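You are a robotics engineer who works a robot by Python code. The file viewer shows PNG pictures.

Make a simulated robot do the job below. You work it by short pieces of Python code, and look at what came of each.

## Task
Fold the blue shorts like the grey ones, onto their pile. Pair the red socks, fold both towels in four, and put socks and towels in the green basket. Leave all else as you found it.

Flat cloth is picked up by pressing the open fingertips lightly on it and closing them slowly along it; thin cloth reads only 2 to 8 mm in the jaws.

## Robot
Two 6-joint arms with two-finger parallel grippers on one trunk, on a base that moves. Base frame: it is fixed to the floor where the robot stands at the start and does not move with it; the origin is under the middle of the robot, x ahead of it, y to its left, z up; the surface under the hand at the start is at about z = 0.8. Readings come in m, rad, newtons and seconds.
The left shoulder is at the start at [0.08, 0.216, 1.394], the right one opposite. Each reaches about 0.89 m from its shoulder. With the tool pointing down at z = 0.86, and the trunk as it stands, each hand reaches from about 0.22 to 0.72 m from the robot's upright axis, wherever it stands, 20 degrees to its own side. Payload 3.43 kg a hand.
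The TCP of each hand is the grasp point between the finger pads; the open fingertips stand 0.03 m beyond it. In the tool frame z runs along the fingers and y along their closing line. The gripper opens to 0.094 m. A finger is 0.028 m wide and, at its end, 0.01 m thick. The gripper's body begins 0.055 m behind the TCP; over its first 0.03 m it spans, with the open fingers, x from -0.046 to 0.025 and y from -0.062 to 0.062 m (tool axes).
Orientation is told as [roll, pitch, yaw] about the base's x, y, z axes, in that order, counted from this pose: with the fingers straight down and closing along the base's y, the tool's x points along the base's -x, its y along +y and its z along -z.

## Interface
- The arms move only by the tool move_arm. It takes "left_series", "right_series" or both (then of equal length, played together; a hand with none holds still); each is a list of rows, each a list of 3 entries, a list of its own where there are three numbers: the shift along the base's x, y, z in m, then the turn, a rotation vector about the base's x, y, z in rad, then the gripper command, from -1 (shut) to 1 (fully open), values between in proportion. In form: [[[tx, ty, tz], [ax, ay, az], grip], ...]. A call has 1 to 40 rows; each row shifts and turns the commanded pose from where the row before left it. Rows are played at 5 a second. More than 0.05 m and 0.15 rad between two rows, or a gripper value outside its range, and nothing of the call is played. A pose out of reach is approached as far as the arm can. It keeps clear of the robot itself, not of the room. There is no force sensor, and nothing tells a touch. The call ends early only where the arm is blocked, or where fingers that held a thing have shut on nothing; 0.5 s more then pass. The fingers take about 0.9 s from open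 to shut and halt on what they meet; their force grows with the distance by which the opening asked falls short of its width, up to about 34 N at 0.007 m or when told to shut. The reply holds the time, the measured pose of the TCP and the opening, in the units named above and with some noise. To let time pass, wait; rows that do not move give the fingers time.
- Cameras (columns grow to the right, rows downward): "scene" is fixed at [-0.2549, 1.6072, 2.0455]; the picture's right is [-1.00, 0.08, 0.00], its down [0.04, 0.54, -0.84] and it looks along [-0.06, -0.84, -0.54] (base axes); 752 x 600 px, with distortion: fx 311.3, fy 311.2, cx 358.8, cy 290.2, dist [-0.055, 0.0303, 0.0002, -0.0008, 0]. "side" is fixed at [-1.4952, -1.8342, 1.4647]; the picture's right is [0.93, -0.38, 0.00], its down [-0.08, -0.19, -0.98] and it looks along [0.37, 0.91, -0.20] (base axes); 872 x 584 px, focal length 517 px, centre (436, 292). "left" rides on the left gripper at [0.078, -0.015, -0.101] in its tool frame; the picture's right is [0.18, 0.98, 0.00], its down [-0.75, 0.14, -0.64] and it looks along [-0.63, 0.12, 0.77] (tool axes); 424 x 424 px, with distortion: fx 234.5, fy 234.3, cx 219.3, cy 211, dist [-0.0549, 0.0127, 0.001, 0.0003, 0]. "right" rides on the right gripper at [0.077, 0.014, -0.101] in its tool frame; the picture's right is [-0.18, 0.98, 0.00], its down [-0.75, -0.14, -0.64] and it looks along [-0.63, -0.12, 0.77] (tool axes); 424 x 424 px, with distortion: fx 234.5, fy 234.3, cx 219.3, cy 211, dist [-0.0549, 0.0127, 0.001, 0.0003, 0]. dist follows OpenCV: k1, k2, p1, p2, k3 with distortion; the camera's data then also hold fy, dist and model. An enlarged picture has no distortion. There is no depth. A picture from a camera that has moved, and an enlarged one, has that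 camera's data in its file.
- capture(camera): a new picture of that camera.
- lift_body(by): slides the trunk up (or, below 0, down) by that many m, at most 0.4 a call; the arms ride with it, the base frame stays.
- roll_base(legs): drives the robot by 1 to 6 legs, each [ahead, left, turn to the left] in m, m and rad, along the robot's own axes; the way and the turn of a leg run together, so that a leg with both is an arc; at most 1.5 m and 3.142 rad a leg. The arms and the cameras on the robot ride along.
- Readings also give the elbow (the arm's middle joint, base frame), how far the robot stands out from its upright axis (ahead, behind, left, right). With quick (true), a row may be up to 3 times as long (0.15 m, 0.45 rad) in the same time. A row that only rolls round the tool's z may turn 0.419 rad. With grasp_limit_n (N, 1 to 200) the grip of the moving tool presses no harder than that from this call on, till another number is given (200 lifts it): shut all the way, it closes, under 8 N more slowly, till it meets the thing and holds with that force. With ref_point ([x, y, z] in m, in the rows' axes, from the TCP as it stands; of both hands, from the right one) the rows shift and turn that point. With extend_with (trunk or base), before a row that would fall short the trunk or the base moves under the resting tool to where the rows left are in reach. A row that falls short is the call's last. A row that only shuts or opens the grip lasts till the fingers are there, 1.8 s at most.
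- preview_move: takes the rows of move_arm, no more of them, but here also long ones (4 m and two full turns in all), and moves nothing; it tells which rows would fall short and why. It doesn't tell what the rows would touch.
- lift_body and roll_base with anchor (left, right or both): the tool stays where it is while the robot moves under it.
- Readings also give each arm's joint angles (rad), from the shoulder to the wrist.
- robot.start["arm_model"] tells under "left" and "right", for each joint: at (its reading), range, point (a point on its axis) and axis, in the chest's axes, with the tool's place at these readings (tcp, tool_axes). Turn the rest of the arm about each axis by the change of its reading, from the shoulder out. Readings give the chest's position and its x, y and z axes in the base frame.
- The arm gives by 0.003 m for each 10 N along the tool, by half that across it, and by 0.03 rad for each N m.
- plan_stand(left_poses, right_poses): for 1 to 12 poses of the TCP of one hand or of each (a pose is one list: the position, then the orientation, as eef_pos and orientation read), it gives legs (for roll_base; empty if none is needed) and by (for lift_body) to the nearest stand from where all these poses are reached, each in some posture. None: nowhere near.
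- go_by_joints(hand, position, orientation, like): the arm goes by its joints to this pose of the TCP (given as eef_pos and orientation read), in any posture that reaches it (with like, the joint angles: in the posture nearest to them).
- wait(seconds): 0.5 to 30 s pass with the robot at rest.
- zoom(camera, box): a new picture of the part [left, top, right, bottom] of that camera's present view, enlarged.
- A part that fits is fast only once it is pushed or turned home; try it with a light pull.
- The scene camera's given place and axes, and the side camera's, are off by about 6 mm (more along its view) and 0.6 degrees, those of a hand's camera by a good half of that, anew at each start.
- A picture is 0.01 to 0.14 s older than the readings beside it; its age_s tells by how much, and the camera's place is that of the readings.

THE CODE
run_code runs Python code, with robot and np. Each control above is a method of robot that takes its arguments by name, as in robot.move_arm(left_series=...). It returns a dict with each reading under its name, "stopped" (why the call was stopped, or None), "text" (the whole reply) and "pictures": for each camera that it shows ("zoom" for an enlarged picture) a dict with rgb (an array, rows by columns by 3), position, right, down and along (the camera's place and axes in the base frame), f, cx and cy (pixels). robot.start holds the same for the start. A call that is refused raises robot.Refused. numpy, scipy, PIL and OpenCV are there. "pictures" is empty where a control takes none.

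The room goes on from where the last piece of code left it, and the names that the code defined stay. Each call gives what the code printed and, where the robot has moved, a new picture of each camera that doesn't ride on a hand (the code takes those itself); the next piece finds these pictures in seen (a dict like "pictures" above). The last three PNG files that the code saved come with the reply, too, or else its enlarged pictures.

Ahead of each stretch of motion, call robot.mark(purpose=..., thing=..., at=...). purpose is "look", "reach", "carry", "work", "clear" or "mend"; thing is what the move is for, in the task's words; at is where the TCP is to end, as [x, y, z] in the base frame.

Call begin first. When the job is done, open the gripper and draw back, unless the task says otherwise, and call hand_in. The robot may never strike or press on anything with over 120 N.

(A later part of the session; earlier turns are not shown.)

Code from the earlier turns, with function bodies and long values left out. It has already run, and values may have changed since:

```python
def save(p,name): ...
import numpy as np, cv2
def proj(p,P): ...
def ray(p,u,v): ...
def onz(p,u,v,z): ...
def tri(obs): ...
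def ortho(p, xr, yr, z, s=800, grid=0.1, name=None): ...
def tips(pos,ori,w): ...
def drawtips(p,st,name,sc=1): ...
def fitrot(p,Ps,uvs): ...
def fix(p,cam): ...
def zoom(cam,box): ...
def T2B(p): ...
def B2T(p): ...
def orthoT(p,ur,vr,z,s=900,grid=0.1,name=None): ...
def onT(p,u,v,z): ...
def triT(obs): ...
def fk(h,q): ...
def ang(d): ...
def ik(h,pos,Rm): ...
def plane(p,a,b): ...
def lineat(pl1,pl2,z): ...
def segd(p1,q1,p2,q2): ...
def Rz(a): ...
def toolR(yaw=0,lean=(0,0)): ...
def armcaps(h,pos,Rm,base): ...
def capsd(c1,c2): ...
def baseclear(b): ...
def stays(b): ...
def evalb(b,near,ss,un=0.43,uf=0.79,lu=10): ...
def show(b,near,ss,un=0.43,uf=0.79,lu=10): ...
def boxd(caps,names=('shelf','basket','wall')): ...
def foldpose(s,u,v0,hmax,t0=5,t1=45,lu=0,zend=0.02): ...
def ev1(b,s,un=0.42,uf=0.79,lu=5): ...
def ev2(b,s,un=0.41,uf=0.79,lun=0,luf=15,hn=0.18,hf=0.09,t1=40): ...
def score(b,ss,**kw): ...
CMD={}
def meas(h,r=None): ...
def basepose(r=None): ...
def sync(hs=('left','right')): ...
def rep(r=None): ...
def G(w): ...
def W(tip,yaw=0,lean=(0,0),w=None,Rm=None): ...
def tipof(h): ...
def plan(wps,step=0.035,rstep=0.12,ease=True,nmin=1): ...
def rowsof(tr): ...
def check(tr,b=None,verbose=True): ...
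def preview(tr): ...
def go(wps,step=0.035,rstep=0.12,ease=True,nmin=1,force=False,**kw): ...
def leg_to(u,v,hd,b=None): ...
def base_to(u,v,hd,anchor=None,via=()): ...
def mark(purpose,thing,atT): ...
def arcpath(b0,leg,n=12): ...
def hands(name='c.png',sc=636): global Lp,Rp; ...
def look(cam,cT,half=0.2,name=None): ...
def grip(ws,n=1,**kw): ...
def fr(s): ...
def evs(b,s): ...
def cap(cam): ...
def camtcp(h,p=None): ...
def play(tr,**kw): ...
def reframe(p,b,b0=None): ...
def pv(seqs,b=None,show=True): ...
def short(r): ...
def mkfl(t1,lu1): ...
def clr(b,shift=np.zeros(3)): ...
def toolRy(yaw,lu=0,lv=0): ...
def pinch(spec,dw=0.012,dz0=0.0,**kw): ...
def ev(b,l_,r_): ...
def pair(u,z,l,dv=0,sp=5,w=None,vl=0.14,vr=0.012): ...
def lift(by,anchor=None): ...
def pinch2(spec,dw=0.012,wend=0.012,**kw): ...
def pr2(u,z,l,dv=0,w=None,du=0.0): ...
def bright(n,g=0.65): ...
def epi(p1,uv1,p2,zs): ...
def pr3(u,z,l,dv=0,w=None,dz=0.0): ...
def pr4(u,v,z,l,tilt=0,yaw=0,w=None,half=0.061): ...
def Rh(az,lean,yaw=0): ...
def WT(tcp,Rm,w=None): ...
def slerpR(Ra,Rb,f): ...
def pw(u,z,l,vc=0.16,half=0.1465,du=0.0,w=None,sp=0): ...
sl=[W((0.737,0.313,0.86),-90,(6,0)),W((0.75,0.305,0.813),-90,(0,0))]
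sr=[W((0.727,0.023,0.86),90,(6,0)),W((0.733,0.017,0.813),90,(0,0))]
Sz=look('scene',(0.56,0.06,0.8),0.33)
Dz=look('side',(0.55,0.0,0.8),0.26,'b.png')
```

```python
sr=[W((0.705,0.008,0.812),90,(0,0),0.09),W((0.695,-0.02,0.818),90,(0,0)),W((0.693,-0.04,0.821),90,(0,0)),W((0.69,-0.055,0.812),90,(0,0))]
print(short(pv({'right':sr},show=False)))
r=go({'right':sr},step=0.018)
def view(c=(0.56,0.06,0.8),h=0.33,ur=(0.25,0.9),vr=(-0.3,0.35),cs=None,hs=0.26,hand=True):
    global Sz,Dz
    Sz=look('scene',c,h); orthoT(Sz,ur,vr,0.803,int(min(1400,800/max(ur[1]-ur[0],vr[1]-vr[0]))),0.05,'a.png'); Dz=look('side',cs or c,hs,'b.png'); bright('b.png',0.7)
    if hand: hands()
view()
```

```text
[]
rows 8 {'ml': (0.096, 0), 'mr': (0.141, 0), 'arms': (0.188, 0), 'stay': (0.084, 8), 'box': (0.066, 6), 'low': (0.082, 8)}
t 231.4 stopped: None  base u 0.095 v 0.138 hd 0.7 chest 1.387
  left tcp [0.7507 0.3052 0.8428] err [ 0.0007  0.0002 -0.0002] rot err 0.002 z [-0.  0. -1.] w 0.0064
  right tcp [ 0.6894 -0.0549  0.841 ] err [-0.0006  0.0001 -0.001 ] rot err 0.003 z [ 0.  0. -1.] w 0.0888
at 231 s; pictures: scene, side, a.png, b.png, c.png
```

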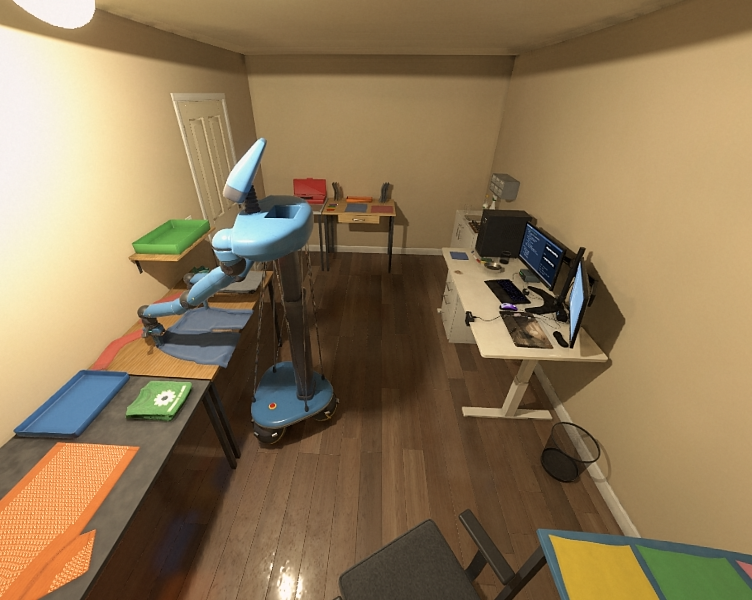

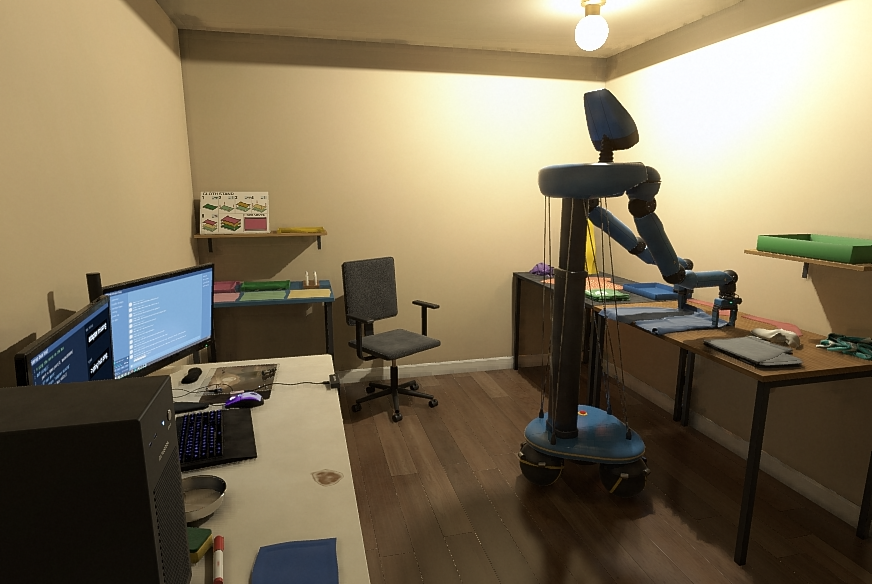

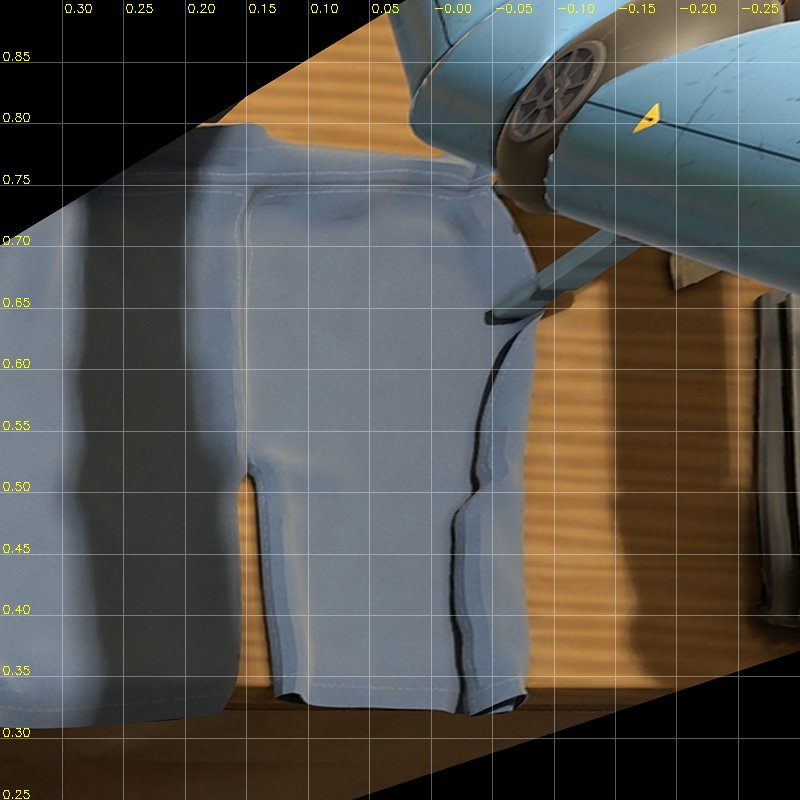

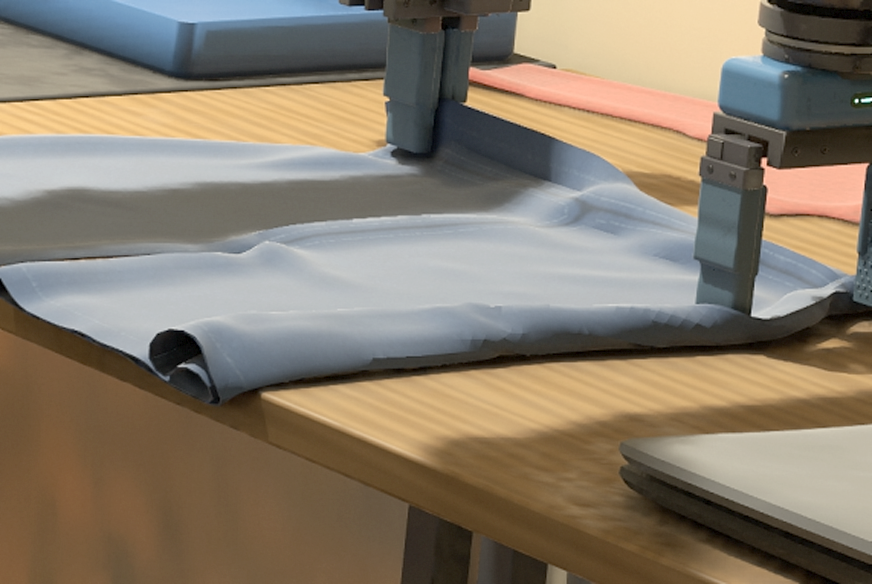

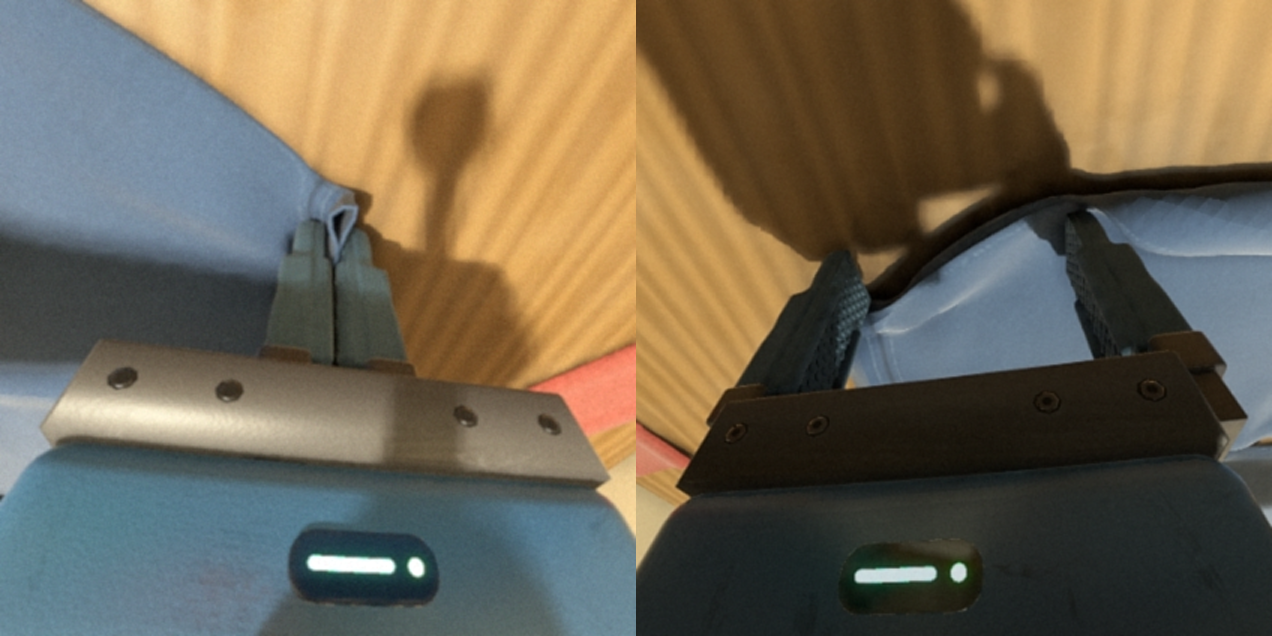

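```python
def nf(u,v,z,a,w=None):  # waypoint by the near finger's tip
    d=np.array([np.cos(np.radians(a)),np.sin(np.radians(a)),0])
    return W(np.array([u,v,z])+0.05*d,90+a,(0,0),w)
sr=[nf(0.60,-0.064,0.816,10),nf(0.55,-0.074,0.816,18),nf(0.49,-0.085,0.816,20)]
print(short(pv({'right':sr},show=False)))
r=go({'right':sr},step=0.02)
view()
```

```text
[]
rows 9 {'ml': (0.1, 9), 'mr': (0.238, 9), 'arms': (0.254, 3), 'stay': (0.059, 9), 'box': (0.071, 0), 'low': (0.082, 0)}
t 233.6 stopped: None  base u 0.095 v 0.138 hd 0.8 chest 1.387
  left tcp [0.7508 0.3052 0.8427] err [ 0.0008  0.0002 -0.0003] rot err 0.002 z [-0.  0. -1.] w 0.0064
  right tcp [ 0.5368 -0.0678  0.8456] err [-0.0002  0.0001 -0.0004] rot err 0.001 z [ 0.  0. -1.] w 0.0888
at 234 s; pictures: scene, side, a.png, b.png, c.png
```

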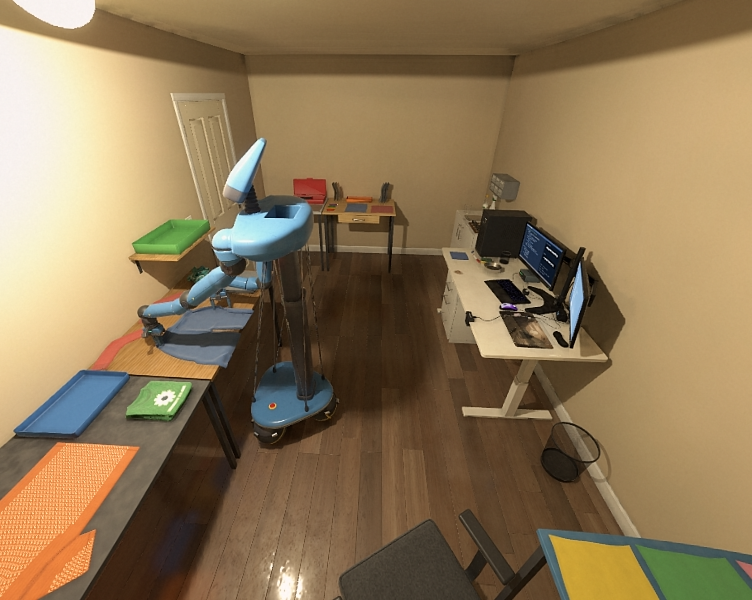

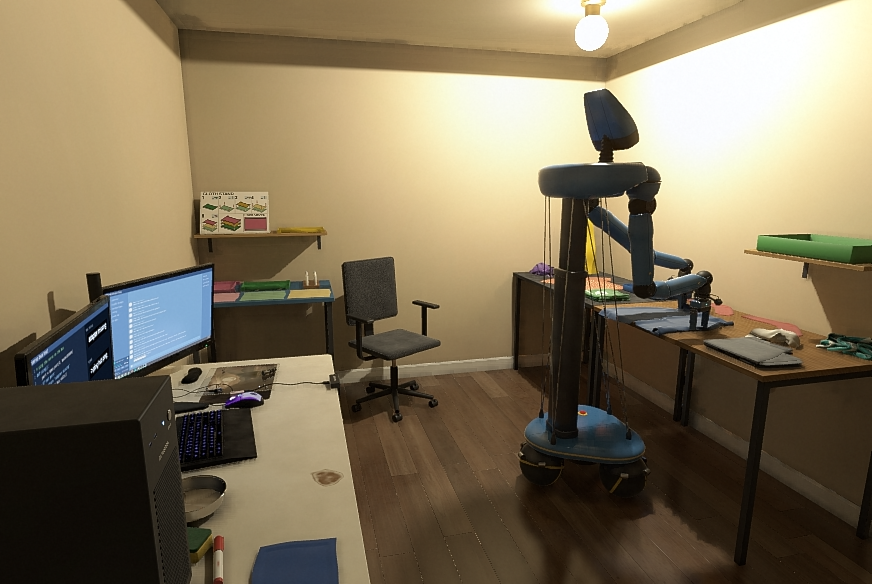

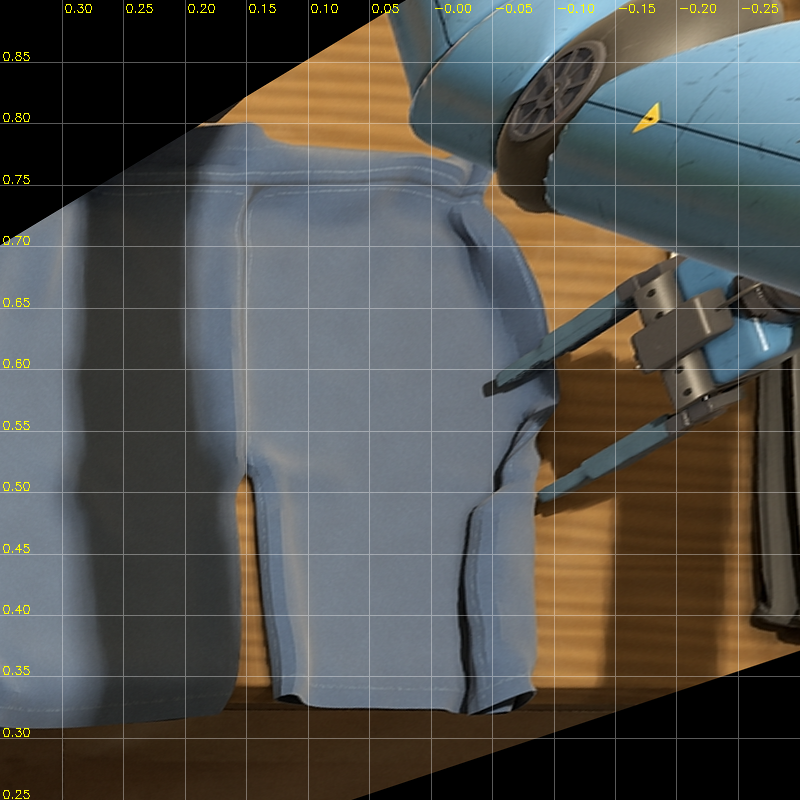

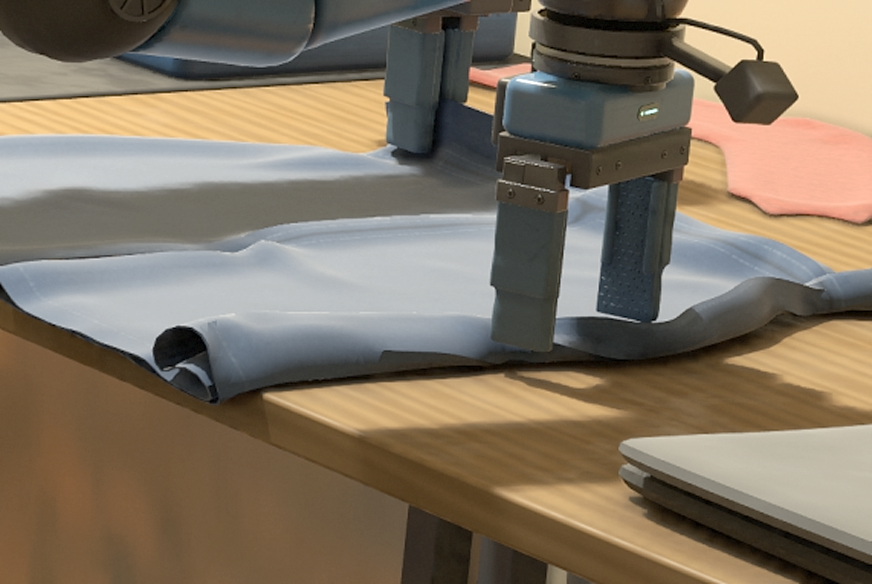

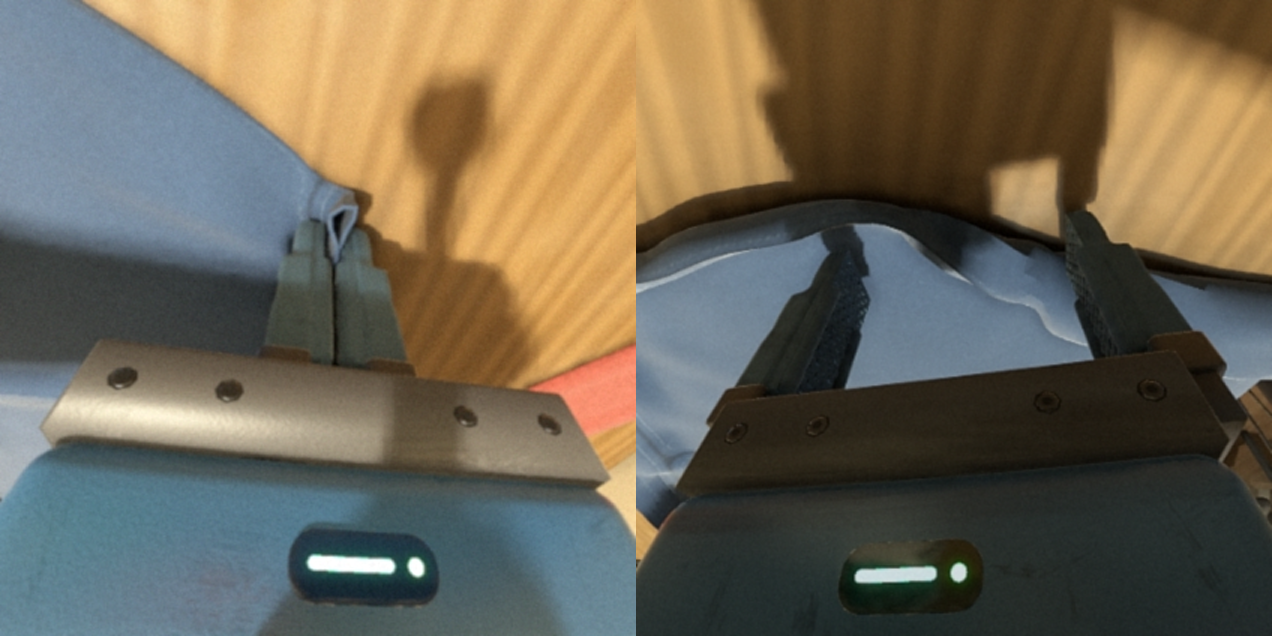

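```python
for yaw,uc in [(90,0.41),(90,0.43),(60,0.41),(120,0.41),(-90,0.41)]:
    sr=[W((0.50,-0.05,0.85),105 if yaw>0 else 60,(0,0)),W((uc+0.01,0.015,0.84),yaw,(0,0)),W((uc,0.018,0.81),yaw,(0,0)),W((uc,-0.05,0.818),yaw,(0,0)),W((uc,-0.13,0.81),yaw,(0,0))]
    print(yaw,uc,[ev(basepose(),CMD['left'],p)[[1,4]] for p in sr],short(pv({'right':sr},show=False)))
```

```text
90 0.41 [array([0.124, 0.041]), array([0.169, 0.05 ]), array([0.27 , 0.051]), array([0.256, 0.042]), array([0.278, 0.019])] []
90 0.43 [array([0.124, 0.041]), array([0.161, 0.043]), array([0.26 , 0.047]), array([0.243, 0.039]), array([0.266, 0.019])] []
60 0.41 [array([0.124, 0.041]), array([0.169, 0.05 ]), array([0.27 , 0.051]), array([0.256, 0.042]), array([0.278, 0.019])] []
120 0.41 [array([0.124, 0.041]), array([0.169, 0.05 ]), array([0.27 , 0.051]), array([0.256, 0.042]), array([0.278, 0.019])] []
-90 0.41 [array([0.124, 0.041]), array([0.169, 0.05 ]), array([0.27 , 0.051]), array([0.256, 0.042]), array([0.278, 0.019])] []
at 234 s; pictures: scene, side
```

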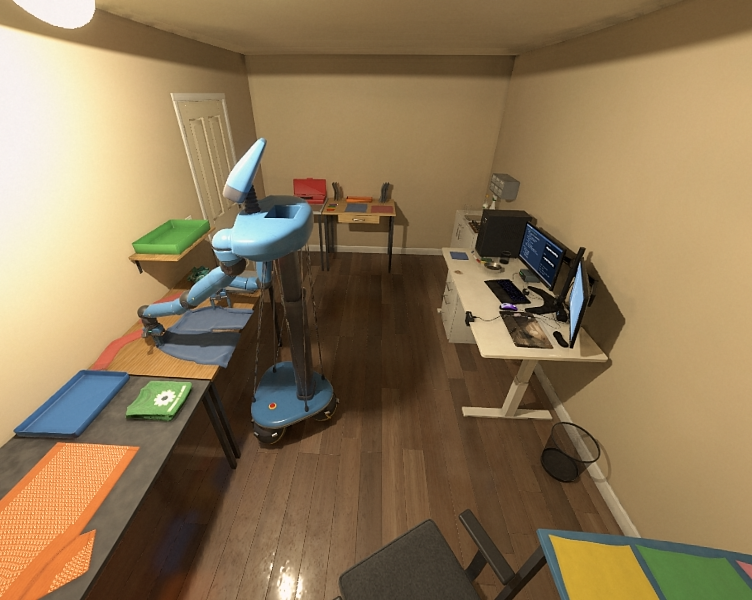

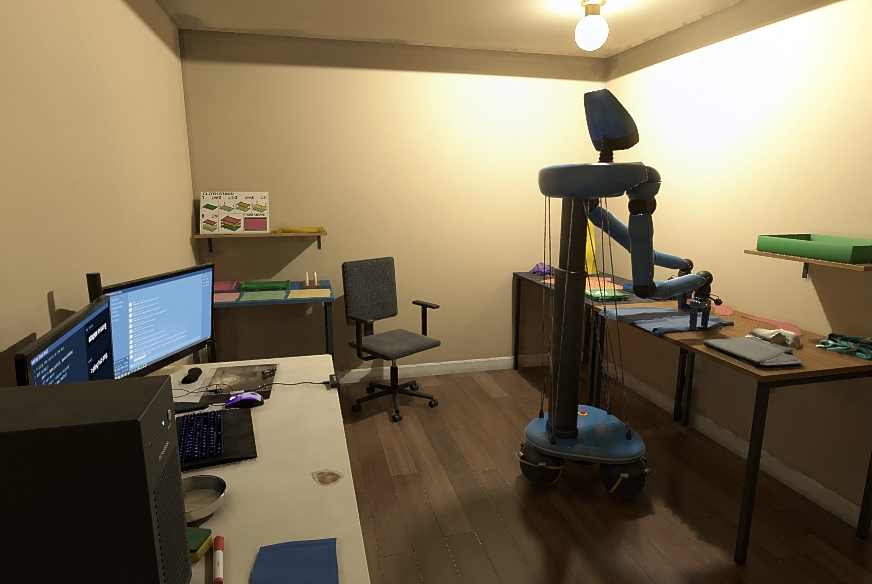

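```python
uc=0.415
sr=[W((0.525,-0.06,0.848),108,(0,0)),W((0.46,-0.015,0.85),98,(0,0)),W((uc+0.003,0.016,0.828),90,(0,0)),W((uc,0.016,0.8095),90,(0,0)),W((uc,-0.015,0.8105),90,(0,0)),W((uc,-0.06,0.816),90,(0,-5)),W((uc,-0.095,0.812),90,(0,-10)),W((uc,-0.108,0.8105),90,(0,-10))]
print(short(pv({'right':sr},show=False)))
r=go({'right':sr},step=[0.03,0.03,0.03,0.02,0.018,0.018,0.018,0.018])
view()
```

```text
[]
rows 15 {'ml': (0.096, 0), 'mr': (0.124, 4), 'arms': (0.217, 6), 'stay': (0.036, 4), 'box': (0.176, 1), 'low': (0.077, 15)}
t 237.2 stopped: None  base u 0.095 v 0.138 hd 0.8 chest 1.387
  left tcp [0.7507 0.3051 0.8428] err [ 0.0007  0.0001 -0.0002] rot err 0.002 z [-0.  0. -1.] w 0.0064
  right tcp [ 0.4143 -0.1025  0.8395] err [-0.0007  0.0003 -0.0005] rot err 0.004 z [ 0.   -0.17 -0.98] w 0.0888
at 237 s; pictures: scene, side, a.png, b.png, c.png
```

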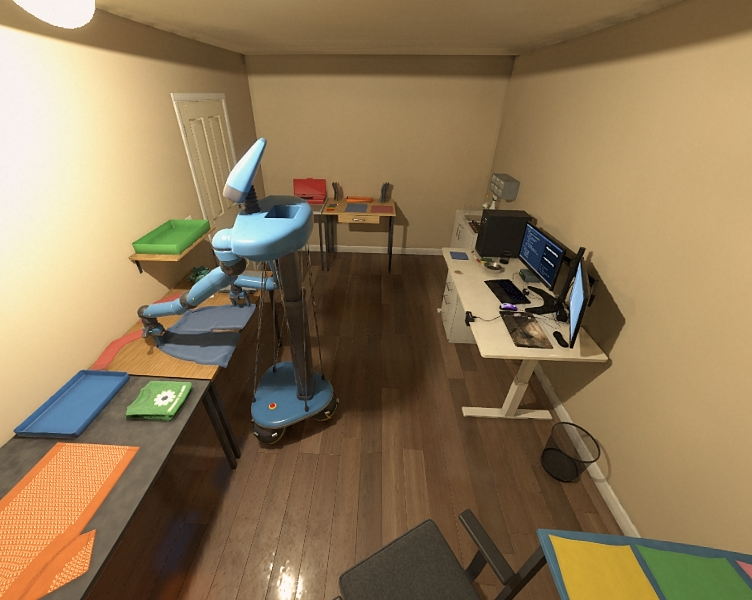

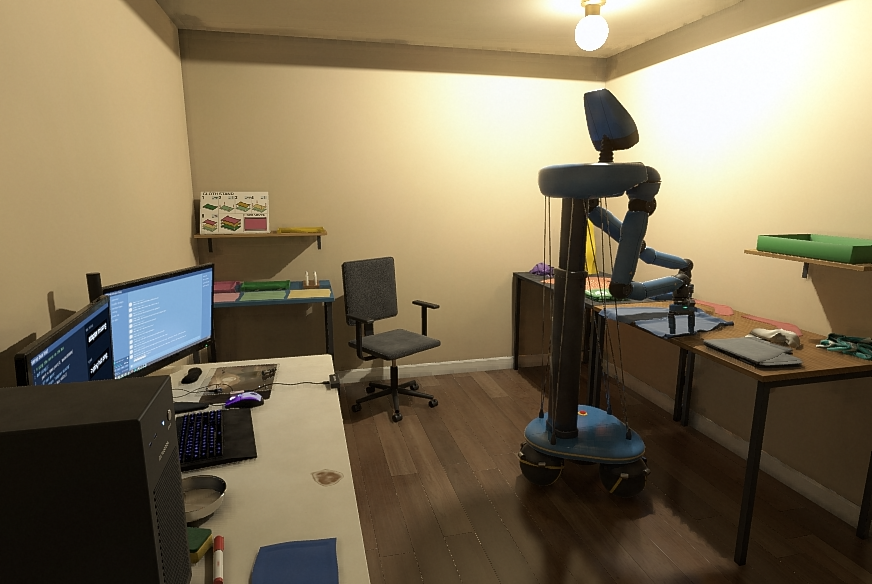

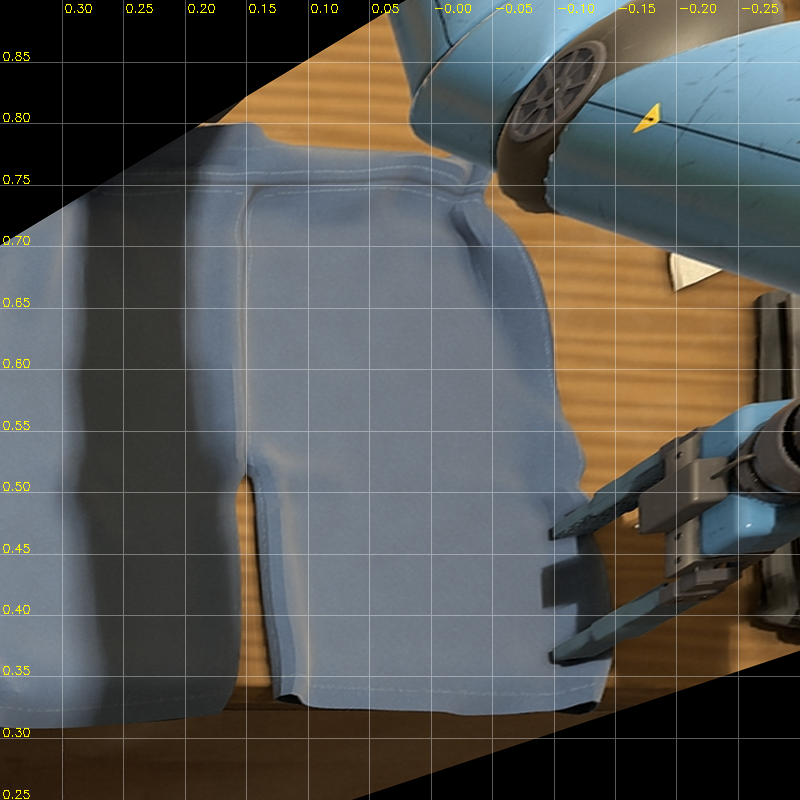

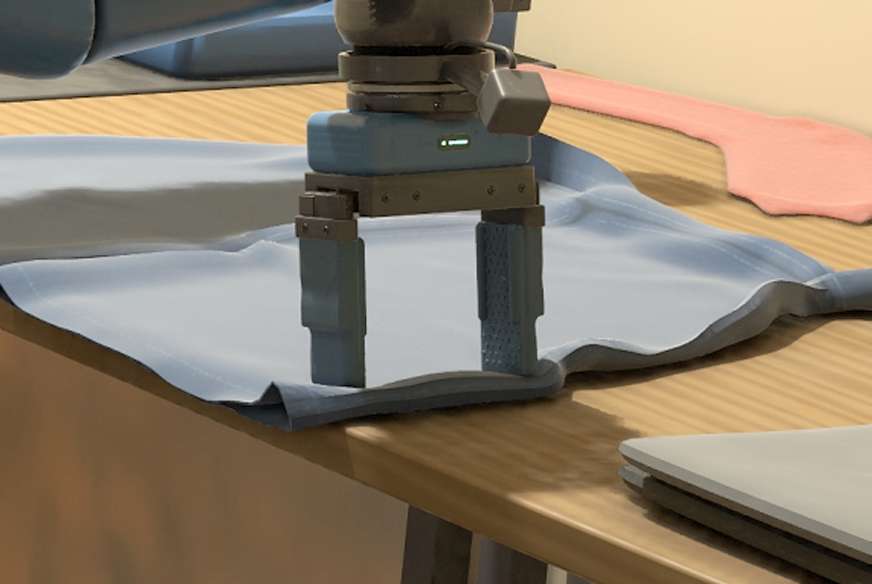

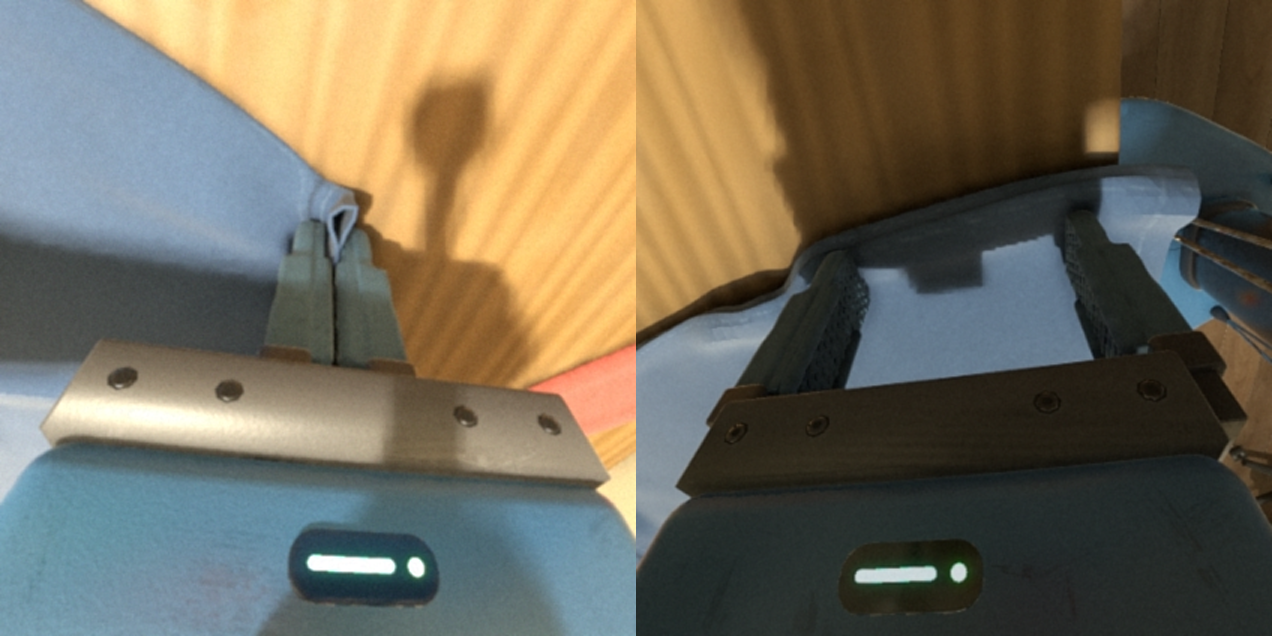

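```python
sr=[W((uc,-0.122,0.8085),90,(0,-10)),W((uc,-0.138,0.8095),90,(0,-11)),W((uc+0.005,-0.15,0.83),88,(0,-12)),W((uc+0.03,-0.13,0.90),80,(0,-12))]
sl=[W((0.764,0.305,0.816),-90,(4,0),0.04),W((0.79,0.305,0.82),-90,(12,0),0.05),W((0.815,0.305,0.824),-90,(20,0),0.05),W((0.79,0.305,0.885),-90,(22,0),0.06)]
print(short(pv({'left':sl,'right':sr},show=False)))
r=go({'left':sl,'right':sr},step=[0.015,0.015,0.02,0.035])
view(c=(0.56,0.15,0.8),h=0.42,vr=(-0.25,0.55),hs=0.33)
```

```text
[]
rows 8 {'ml': (0.096, 0), 'mr': (-0.003, 8), 'arms': (0.302, 0), 'stay': (0.027, 5), 'box': (0.204, 5), 'low': (0.074, 5)}
Traceback (most recent call last):
  File "code104", line 4, in <module>
    r=go({'left':sl,'right':sr},step=[0.015,0.015,0.02,0.035])
  File "code21", line 90, in go
    raise RuntimeError('not played')
RuntimeError: not played
at 237 s; pictures: scene, side
```

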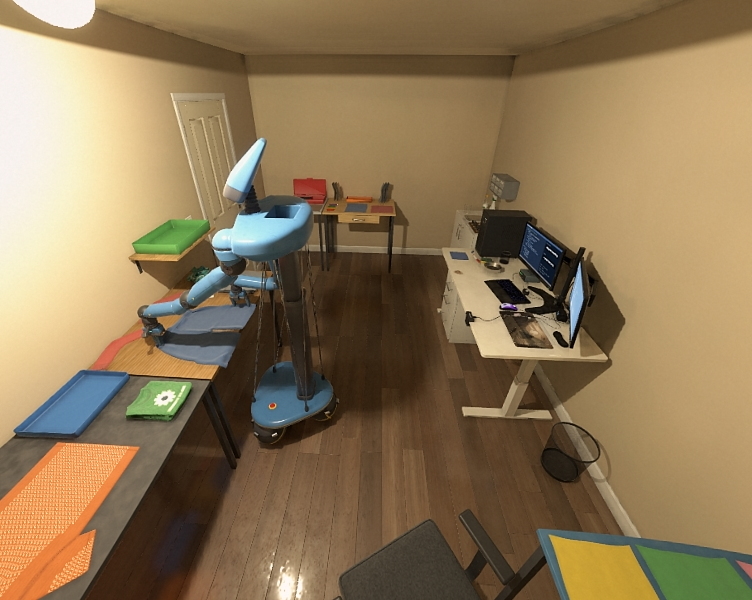

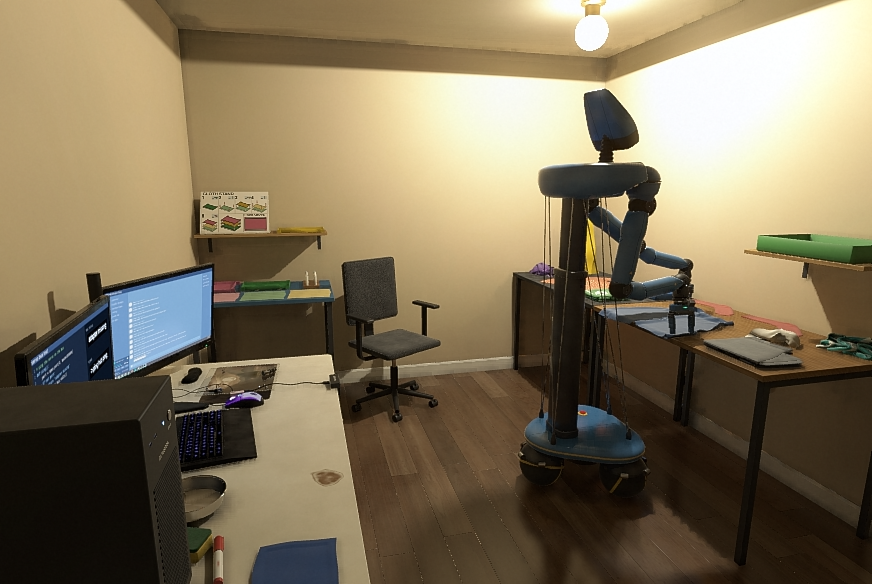

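```python
sr[-1]=W((uc+0.045,-0.135,0.88),82,(8,-12))
r=go({'left':sl,'right':sr},step=[0.015,0.015,0.02,0.035])
view(c=(0.56,0.15,0.8),h=0.42,vr=(-0.25,0.55),hs=0.33)
```

```text
rows 8 {'ml': (0.096, 0), 'mr': (0.221, 8), 'arms': (0.302, 0), 'stay': (0.027, 6), 'box': (0.204, 5), 'low': (0.075, 2)}
t 240.4 stopped: None  base u 0.095 v 0.138 hd 0.8 chest 1.387
  left tcp [0.7795 0.3052 0.9118] err [ 0.0007  0.0002 -0.001 ] rot err 0.005 z [ 0.38 -0.   -0.93] w 0.0608
  right tcp [ 0.4552 -0.1283  0.9083] err [-0.0007  0.0005 -0.0008] rot err 0.005 z [ 0.13 -0.21 -0.97] w 0.0888
at 240 s; pictures: scene, side, a.png, b.png, c.png
```

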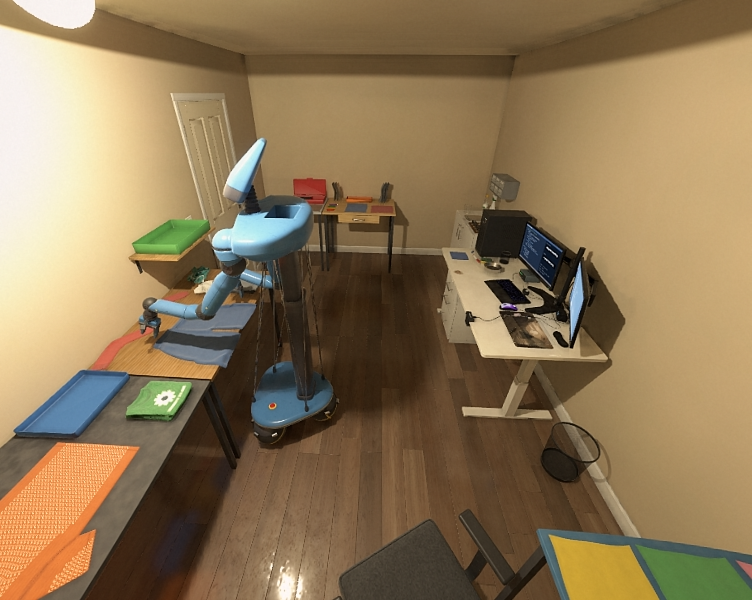

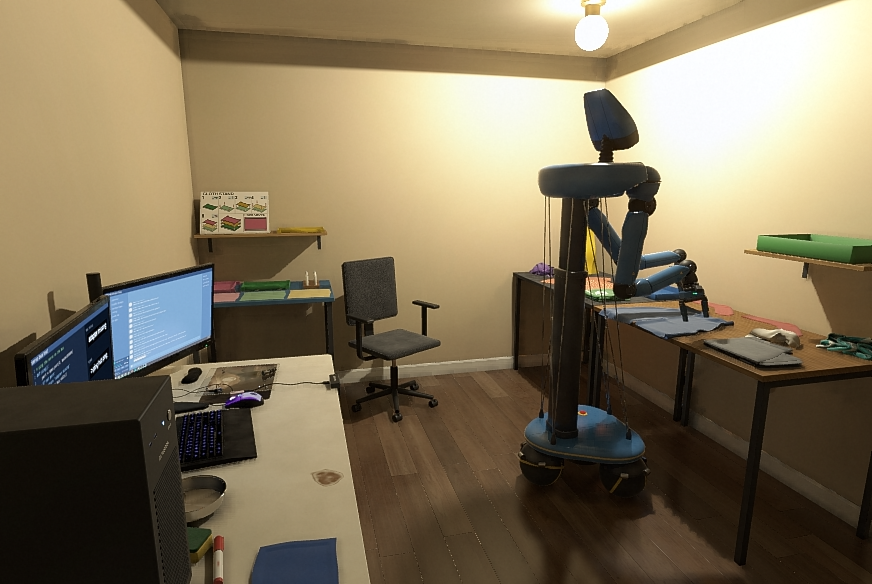

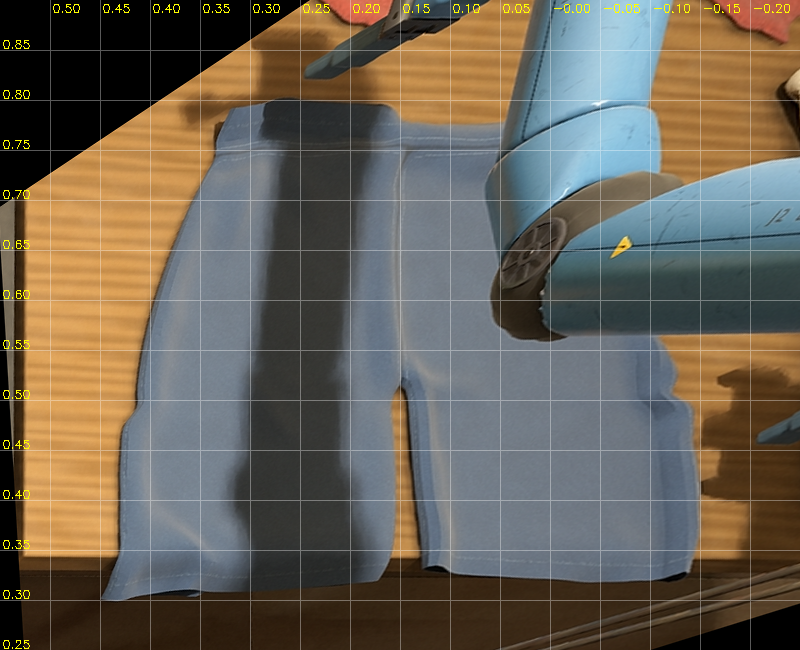

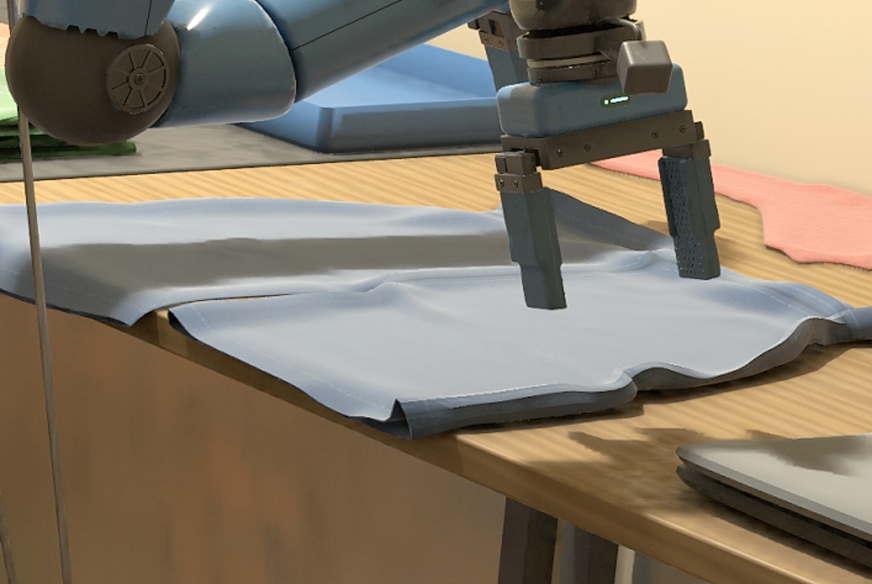

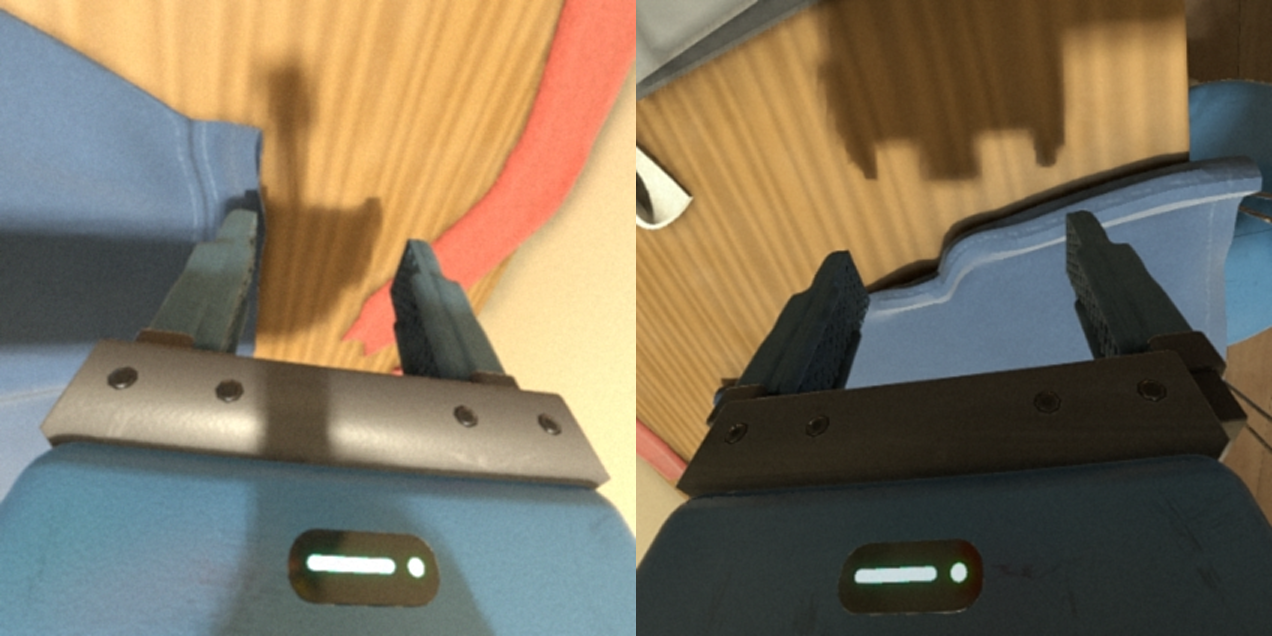

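```python
vc=0.149
def okp(b,l_,r_):
    e=ev(b,l_,r_)
    if len(e)<8: return -1
    return min(e[0]/3,e[1]/3,e[2]-0.01,e[3]-0.068,e[4]-0.025,e[5]-0.01,e[6]-0.01,e[7]-0.01)
L0p=W((0.372,0.40,0.80),0,(0,-2.5)); R0p=W((0.765,0.31,0.80),0,(0,-4))
res=[]
import itertools,time
t0=time.time()
for hd,ub,ch in itertools.product((35,45,55,65,75),(0.06,0.09,0.12,0.145),(1.33,1.39,1.45)):
    vs=np.arange(-0.46,0.2,0.02)
    a=[okp((ub,v,np.radians(hd),ch),L0p,R0p) for v in vs]
    if max(a)<0: continue
    e=[max(okp((ub,v,np.radians(hd),ch),W((0.365,-0.125,0.82),0,(lu,tl)),W((0.765,-0.025,0.82),0,(ru,tr_))) for lu,tl,ru,tr_ in ((0,29,10,40),(10,20,10,30),(-10,20,15,30))) for v in vs]
    va=vs[np.array(a)>0]; ve=vs[np.array(e)>0]
    print(hd,ub,ch,'start',(va.min().round(2),va.max().round(2)),'end',(ve.min().round(2),ve.max().round(2)) if len(ve) else None)
print(time.time()-t0)
```

```text
35 0.06 1.33 start (np.float64(0.14), np.float64(0.18)) end (np.float64(-0.38), np.float64(-0.3))
35 0.09 1.33 start (np.float64(0.1), np.float64(0.18)) end (np.float64(-0.42), np.float64(-0.32))
35 0.09 1.39 start (np.float64(0.16), np.float64(0.18)) end (np.float64(-0.38), np.float64(-0.3))
35 0.12 1.33 start (np.float64(0.06), np.float64(0.18)) end (np.float64(-0.46), np.float64(-0.32))
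35 0.12 1.39 start (np.float64(0.1), np.float64(0.18)) end (np.float64(-0.4), np.float64(-0.3))
35 0.12 1.45 start (np.float64(0.18), np.float64(0.18)) end (np.float64(-0.34), np.float64(-0.3))
35 0.145 1.33 start (np.float64(0.04), np.float64(0.18)) end (np.float64(-0.46), np.float64(-0.32))
35 0.145 1.39 start (np.float64(0.08), np.float64(0.18)) end (np.float64(-0.42), np.float64(-0.3))
35 0.145 1.45 start (np.float64(0.14), np.float64(0.18)) end (np.float64(-0.36), np.float64(-0.32))
45 0.06 1.33 start (np.float64(0.08), np.float64(0.18)) end (np.float64(-0.44), np.float64(-0.34))
45 0.06 1.39 start (np.float64(0.14), np.float64(0.18)) end (np.float64(-0.4), np.float64(-0.34))
45 0.09 1.33 start (np.float64(0.04), np.float64(0.18)) end (np.float64(-0.46), np.float64(-0.34))
45 0.09 1.39 start (np.float64(0.08), np.float64(0.18)) end (np.float64(-0.42), np.float64(-0.32))
45 0.09 1.45 start (np.float64(0.16), np.float64(0.18)) end (np.float64(-0.36), np.float64(-0.32))
45 0.12 1.33 start (np.float64(0.0), np.float64(0.18)) end (np.float64(-0.46), np.float64(-0.36))
45 0.12 1.39 start (np.float64(0.06), np.float64(0.18)) end (np.float64(-0.46), np.float64(-0.34))
45 0.12 1.45 start (np.float64(0.12), np.float64(0.18)) end (np.float64(-0.4), np.float64(-0.34))
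45 0.145 1.33 start (np.float64(-0.02), np.float64(0.18)) end (np.float64(-0.46), np.float64(-0.36))
45 0.145 1.39 start (np.float64(0.02), np.float64(0.18)) end (np.float64(-0.46), np.float64(-0.34))
45 0.145 1.45 start (np.float64(0.08), np.float64(0.18)) end (np.float64(-0.42), np.float64(-0.34))
55 0.06 1.33 start (np.float64(0.02), np.float64(0.18)) end (np.float64(-0.46), np.float64(-0.38))
55 0.06 1.39 start (np.float64(0.08), np.float64(0.18)) end (np.float64(-0.44), np.float64(-0.38))
55 0.06 1.45 start (np.float64(0.16), np.float64(0.18)) end (np.float64(-0.38), np.float64(-0.38))
55 0.09 1.33 start (np.float64(-0.02), np.float64(0.18)) end (np.float64(-0.46), np.float64(-0.38))
55 0.09 1.39 start (np.float64(0.04), np.float64(0.18)) end (np.float64(-0.46), np.float64(-0.38))
55 0.09 1.45 start (np.float64(0.1), np.float64(0.18)) end (np.float64(-0.42), np.float64(-0.38))
55 0.12 1.33 start (np.float64(-0.04), np.float64(0.18)) end (np.float64(-0.46), np.float64(-0.38))
55 0.12 1.39 start (np.float64(0.0), np.float64(0.18)) end (np.float64(-0.46), np.float64(-0.38))
55 0.12 1.45 start (np.float64(0.06), np.float64(0.18)) end (np.float64(-0.44), np.float64(-0.38))
55 0.145 1.33 start (np.float64(-0.08), np.float64(0.18)) end (np.float64(-0.46), np.float64(-0.38))
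55 0.145 1.39 start (np.float64(-0.02), np.float64(0.18)) end (np.float64(-0.46), np.float64(-0.38))
55 0.145 1.45 start (np.float64(0.04), np.float64(0.18)) end (np.float64(-0.46), np.float64(-0.38))
65 0.06 1.33 start (np.float64(-0.04), np.float64(0.14)) end (np.float64(-0.46), np.float64(-0.44))
65 0.06 1.39 start (np.float64(0.02), np.float64(0.16)) end (np.float64(-0.46), np.float64(-0.42))
65 0.06 1.45 start (np.float64(0.1), np.float64(0.18)) end (np.float64(-0.42), np.float64(-0.42))
65 0.09 1.33 start (np.float64(-0.06), np.float64(0.16)) end (np.float64(-0.46), np.float64(-0.44))
65 0.09 1.39 start (np.float64(-0.02), np.float64(0.18)) end (np.float64(-0.46), np.float64(-0.42))
65 0.09 1.45 start (np.float64(0.06), np.float64(0.18)) end (np.float64(-0.46), np.float64(-0.42))
65 0.12 1.33 start (np.float64(-0.1), np.float64(0.18)) end (np.float64(-0.46), np.float64(-0.42))
65 0.12 1.39 start (np.float64(-0.04), np.float64(0.18)) end (np.float64(-0.46), np.float64(-0.42))
65 0.12 1.45 start (np.float64(0.02), np.float64(0.18)) end (np.float64(-0.46), np.float64(-0.42))
65 0.145 1.33 start (np.float64(-0.12), np.float64(0.18)) end (np.float64(-0.46), np.float64(-0.42))
65 0.145 1.39 start (np.float64(-0.08), np.float64(0.18)) end (np.float64(-0.46), np.float64(-0.42))
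65 0.145 1.45 start (np.float64(-0.02), np.float64(0.18)) end (np.float64(-0.46), np.float64(-0.42))
75 0.06 1.33 start (np.float64(-0.06), np.float64(0.12)) end None
75 0.06 1.39 start (np.float64(0.0), np.float64(0.12)) end (np.float64(-0.46), np.float64(-0.46))
75 0.06 1.45 start (np.float64(0.08), np.float64(0.16)) end (np.float64(-0.42), np.float64(-0.42))
75 0.09 1.33 start (np.float64(-0.1), np.float64(0.1)) end None
75 0.09 1.39 start (np.float64(-0.06), np.float64(0.12)) end None
75 0.09 1.45 start (np.float64(0.02), np.float64(0.14)) end (np.float64(-0.46), np.float64(-0.46))
75 0.12 1.33 start (np.float64(-0.14), np.float64(0.1)) end None
75 0.12 1.39 start (np.float64(-0.08), np.float64(0.12)) end (np.float64(-0.46), np.float64(-0.46))
75 0.12 1.45 start (np.float64(-0.02), np.float64(0.12)) end (np.float64(-0.46), np.float64(-0.46))
75 0.145 1.33 start (np.float64(-0.16), np.float64(0.12)) end (np.float64(-0.46), np.float64(-0.46))
75 0.145 1.39 start (np.float64(-0.12), np.float64(0.14)) end (np.float64(-0.46), np.float64(-0.46))
75 0.145 1.45 start (np.float64(-0.06), np.float64(0.14)) end (np.float64(-0.46), np.float64(-0.46))
7.799036979675293
at 240 s; pictures: none, as the robot has not moved
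```

```python
def FL(s):
    a=np.pi*s; return W((0.366+0.008*s,vc+np.interp(s,[0,0.3,1],[0.248,0.232,0.218])*np.cos(a),0.8025+0.165*np.sin(a)+0.02*s),0,(np.interp(s,[0,0.35,0.7,1],[0,16,12,0]),np.interp(s,[0,0.5,1],[-2.5,17,29])))
def FR(s):
    a=np.pi*s; return W((0.76-0.003*np.sin(a),vc+np.interp(s,[0,0.3,1],[0.154,0.142,0.13])*np.cos(a),0.8025+0.105*np.sin(a)+0.02*s),0,(np.interp(s,[0,0.35,0.7,1],[0,14,16,10]),np.interp(s,[0,0.5,1],[-4,15,38])))
hd=np.radians(47); bA=(0.14,0.04,hd,1.387); bB=(0.14,-0.35,hd,1.387)
for s in (0,0.1,0.2,0.3,0.35,0.4): print('A',s,ev(bA,FL(s),FR(s)),short(pv({'left':[FL(s)],'right':[FR(s)]},b=bA,show=False)))
for s in (0.5,0.6,0.65,0.7,0.8,0.9,1): print('B',s,ev(bB,FL(s),FR(s)),short(pv({'left':[FL(s)],'right':[FR(s)]},b=bB,show=False)))
print(baseclear(bA),baseclear(bB))
```

```text
A 0 [0.265 0.26  0.234 0.132 0.084 0.568 0.22  0.071] []
A 0.1 [0.195 0.404 0.209 0.133 0.084 0.544 0.231 0.125] []
A 0.2 [0.141 0.345 0.168 0.132 0.084 0.504 0.222 0.17 ] []
A 0.3 [0.099 0.325 0.127 0.113 0.084 0.462 0.199 0.203] []
A 0.35 [0.079 0.331 0.105 0.097 0.084 0.443 0.184 0.215] []
A 0.4 [-0.     0.321  0.077  0.075  0.083  0.42   0.164  0.224] [('left', "row 1 (row 1: the arm would meet the robot's body; short by 0.011 m an")]
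B 0.5 [0.167 0.045 0.213 0.15  0.084 0.383 0.074 0.23 ] []
B 0.6 [0.159 0.386 0.178 0.133 0.084 0.363 0.05  0.221] []
B 0.65 [0.17  0.521 0.164 0.133 0.084 0.359 0.039 0.211] []
B 0.7 [0.188 0.628 0.152 0.134 0.084 0.358 0.03  0.197] []
B 0.8 [0.184 0.716 0.118 0.113 0.084 0.351 0.035 0.16 ] []
B 0.9 [0.208 0.677 0.086 0.092 0.084 0.342 0.064 0.112] []
B 1 [0.267 0.529 0.073 0.078 0.084 0.339 0.101 0.059] []
0.03988739787578711 0.03988739787578711
at 240 s; pictures: scene, side
```

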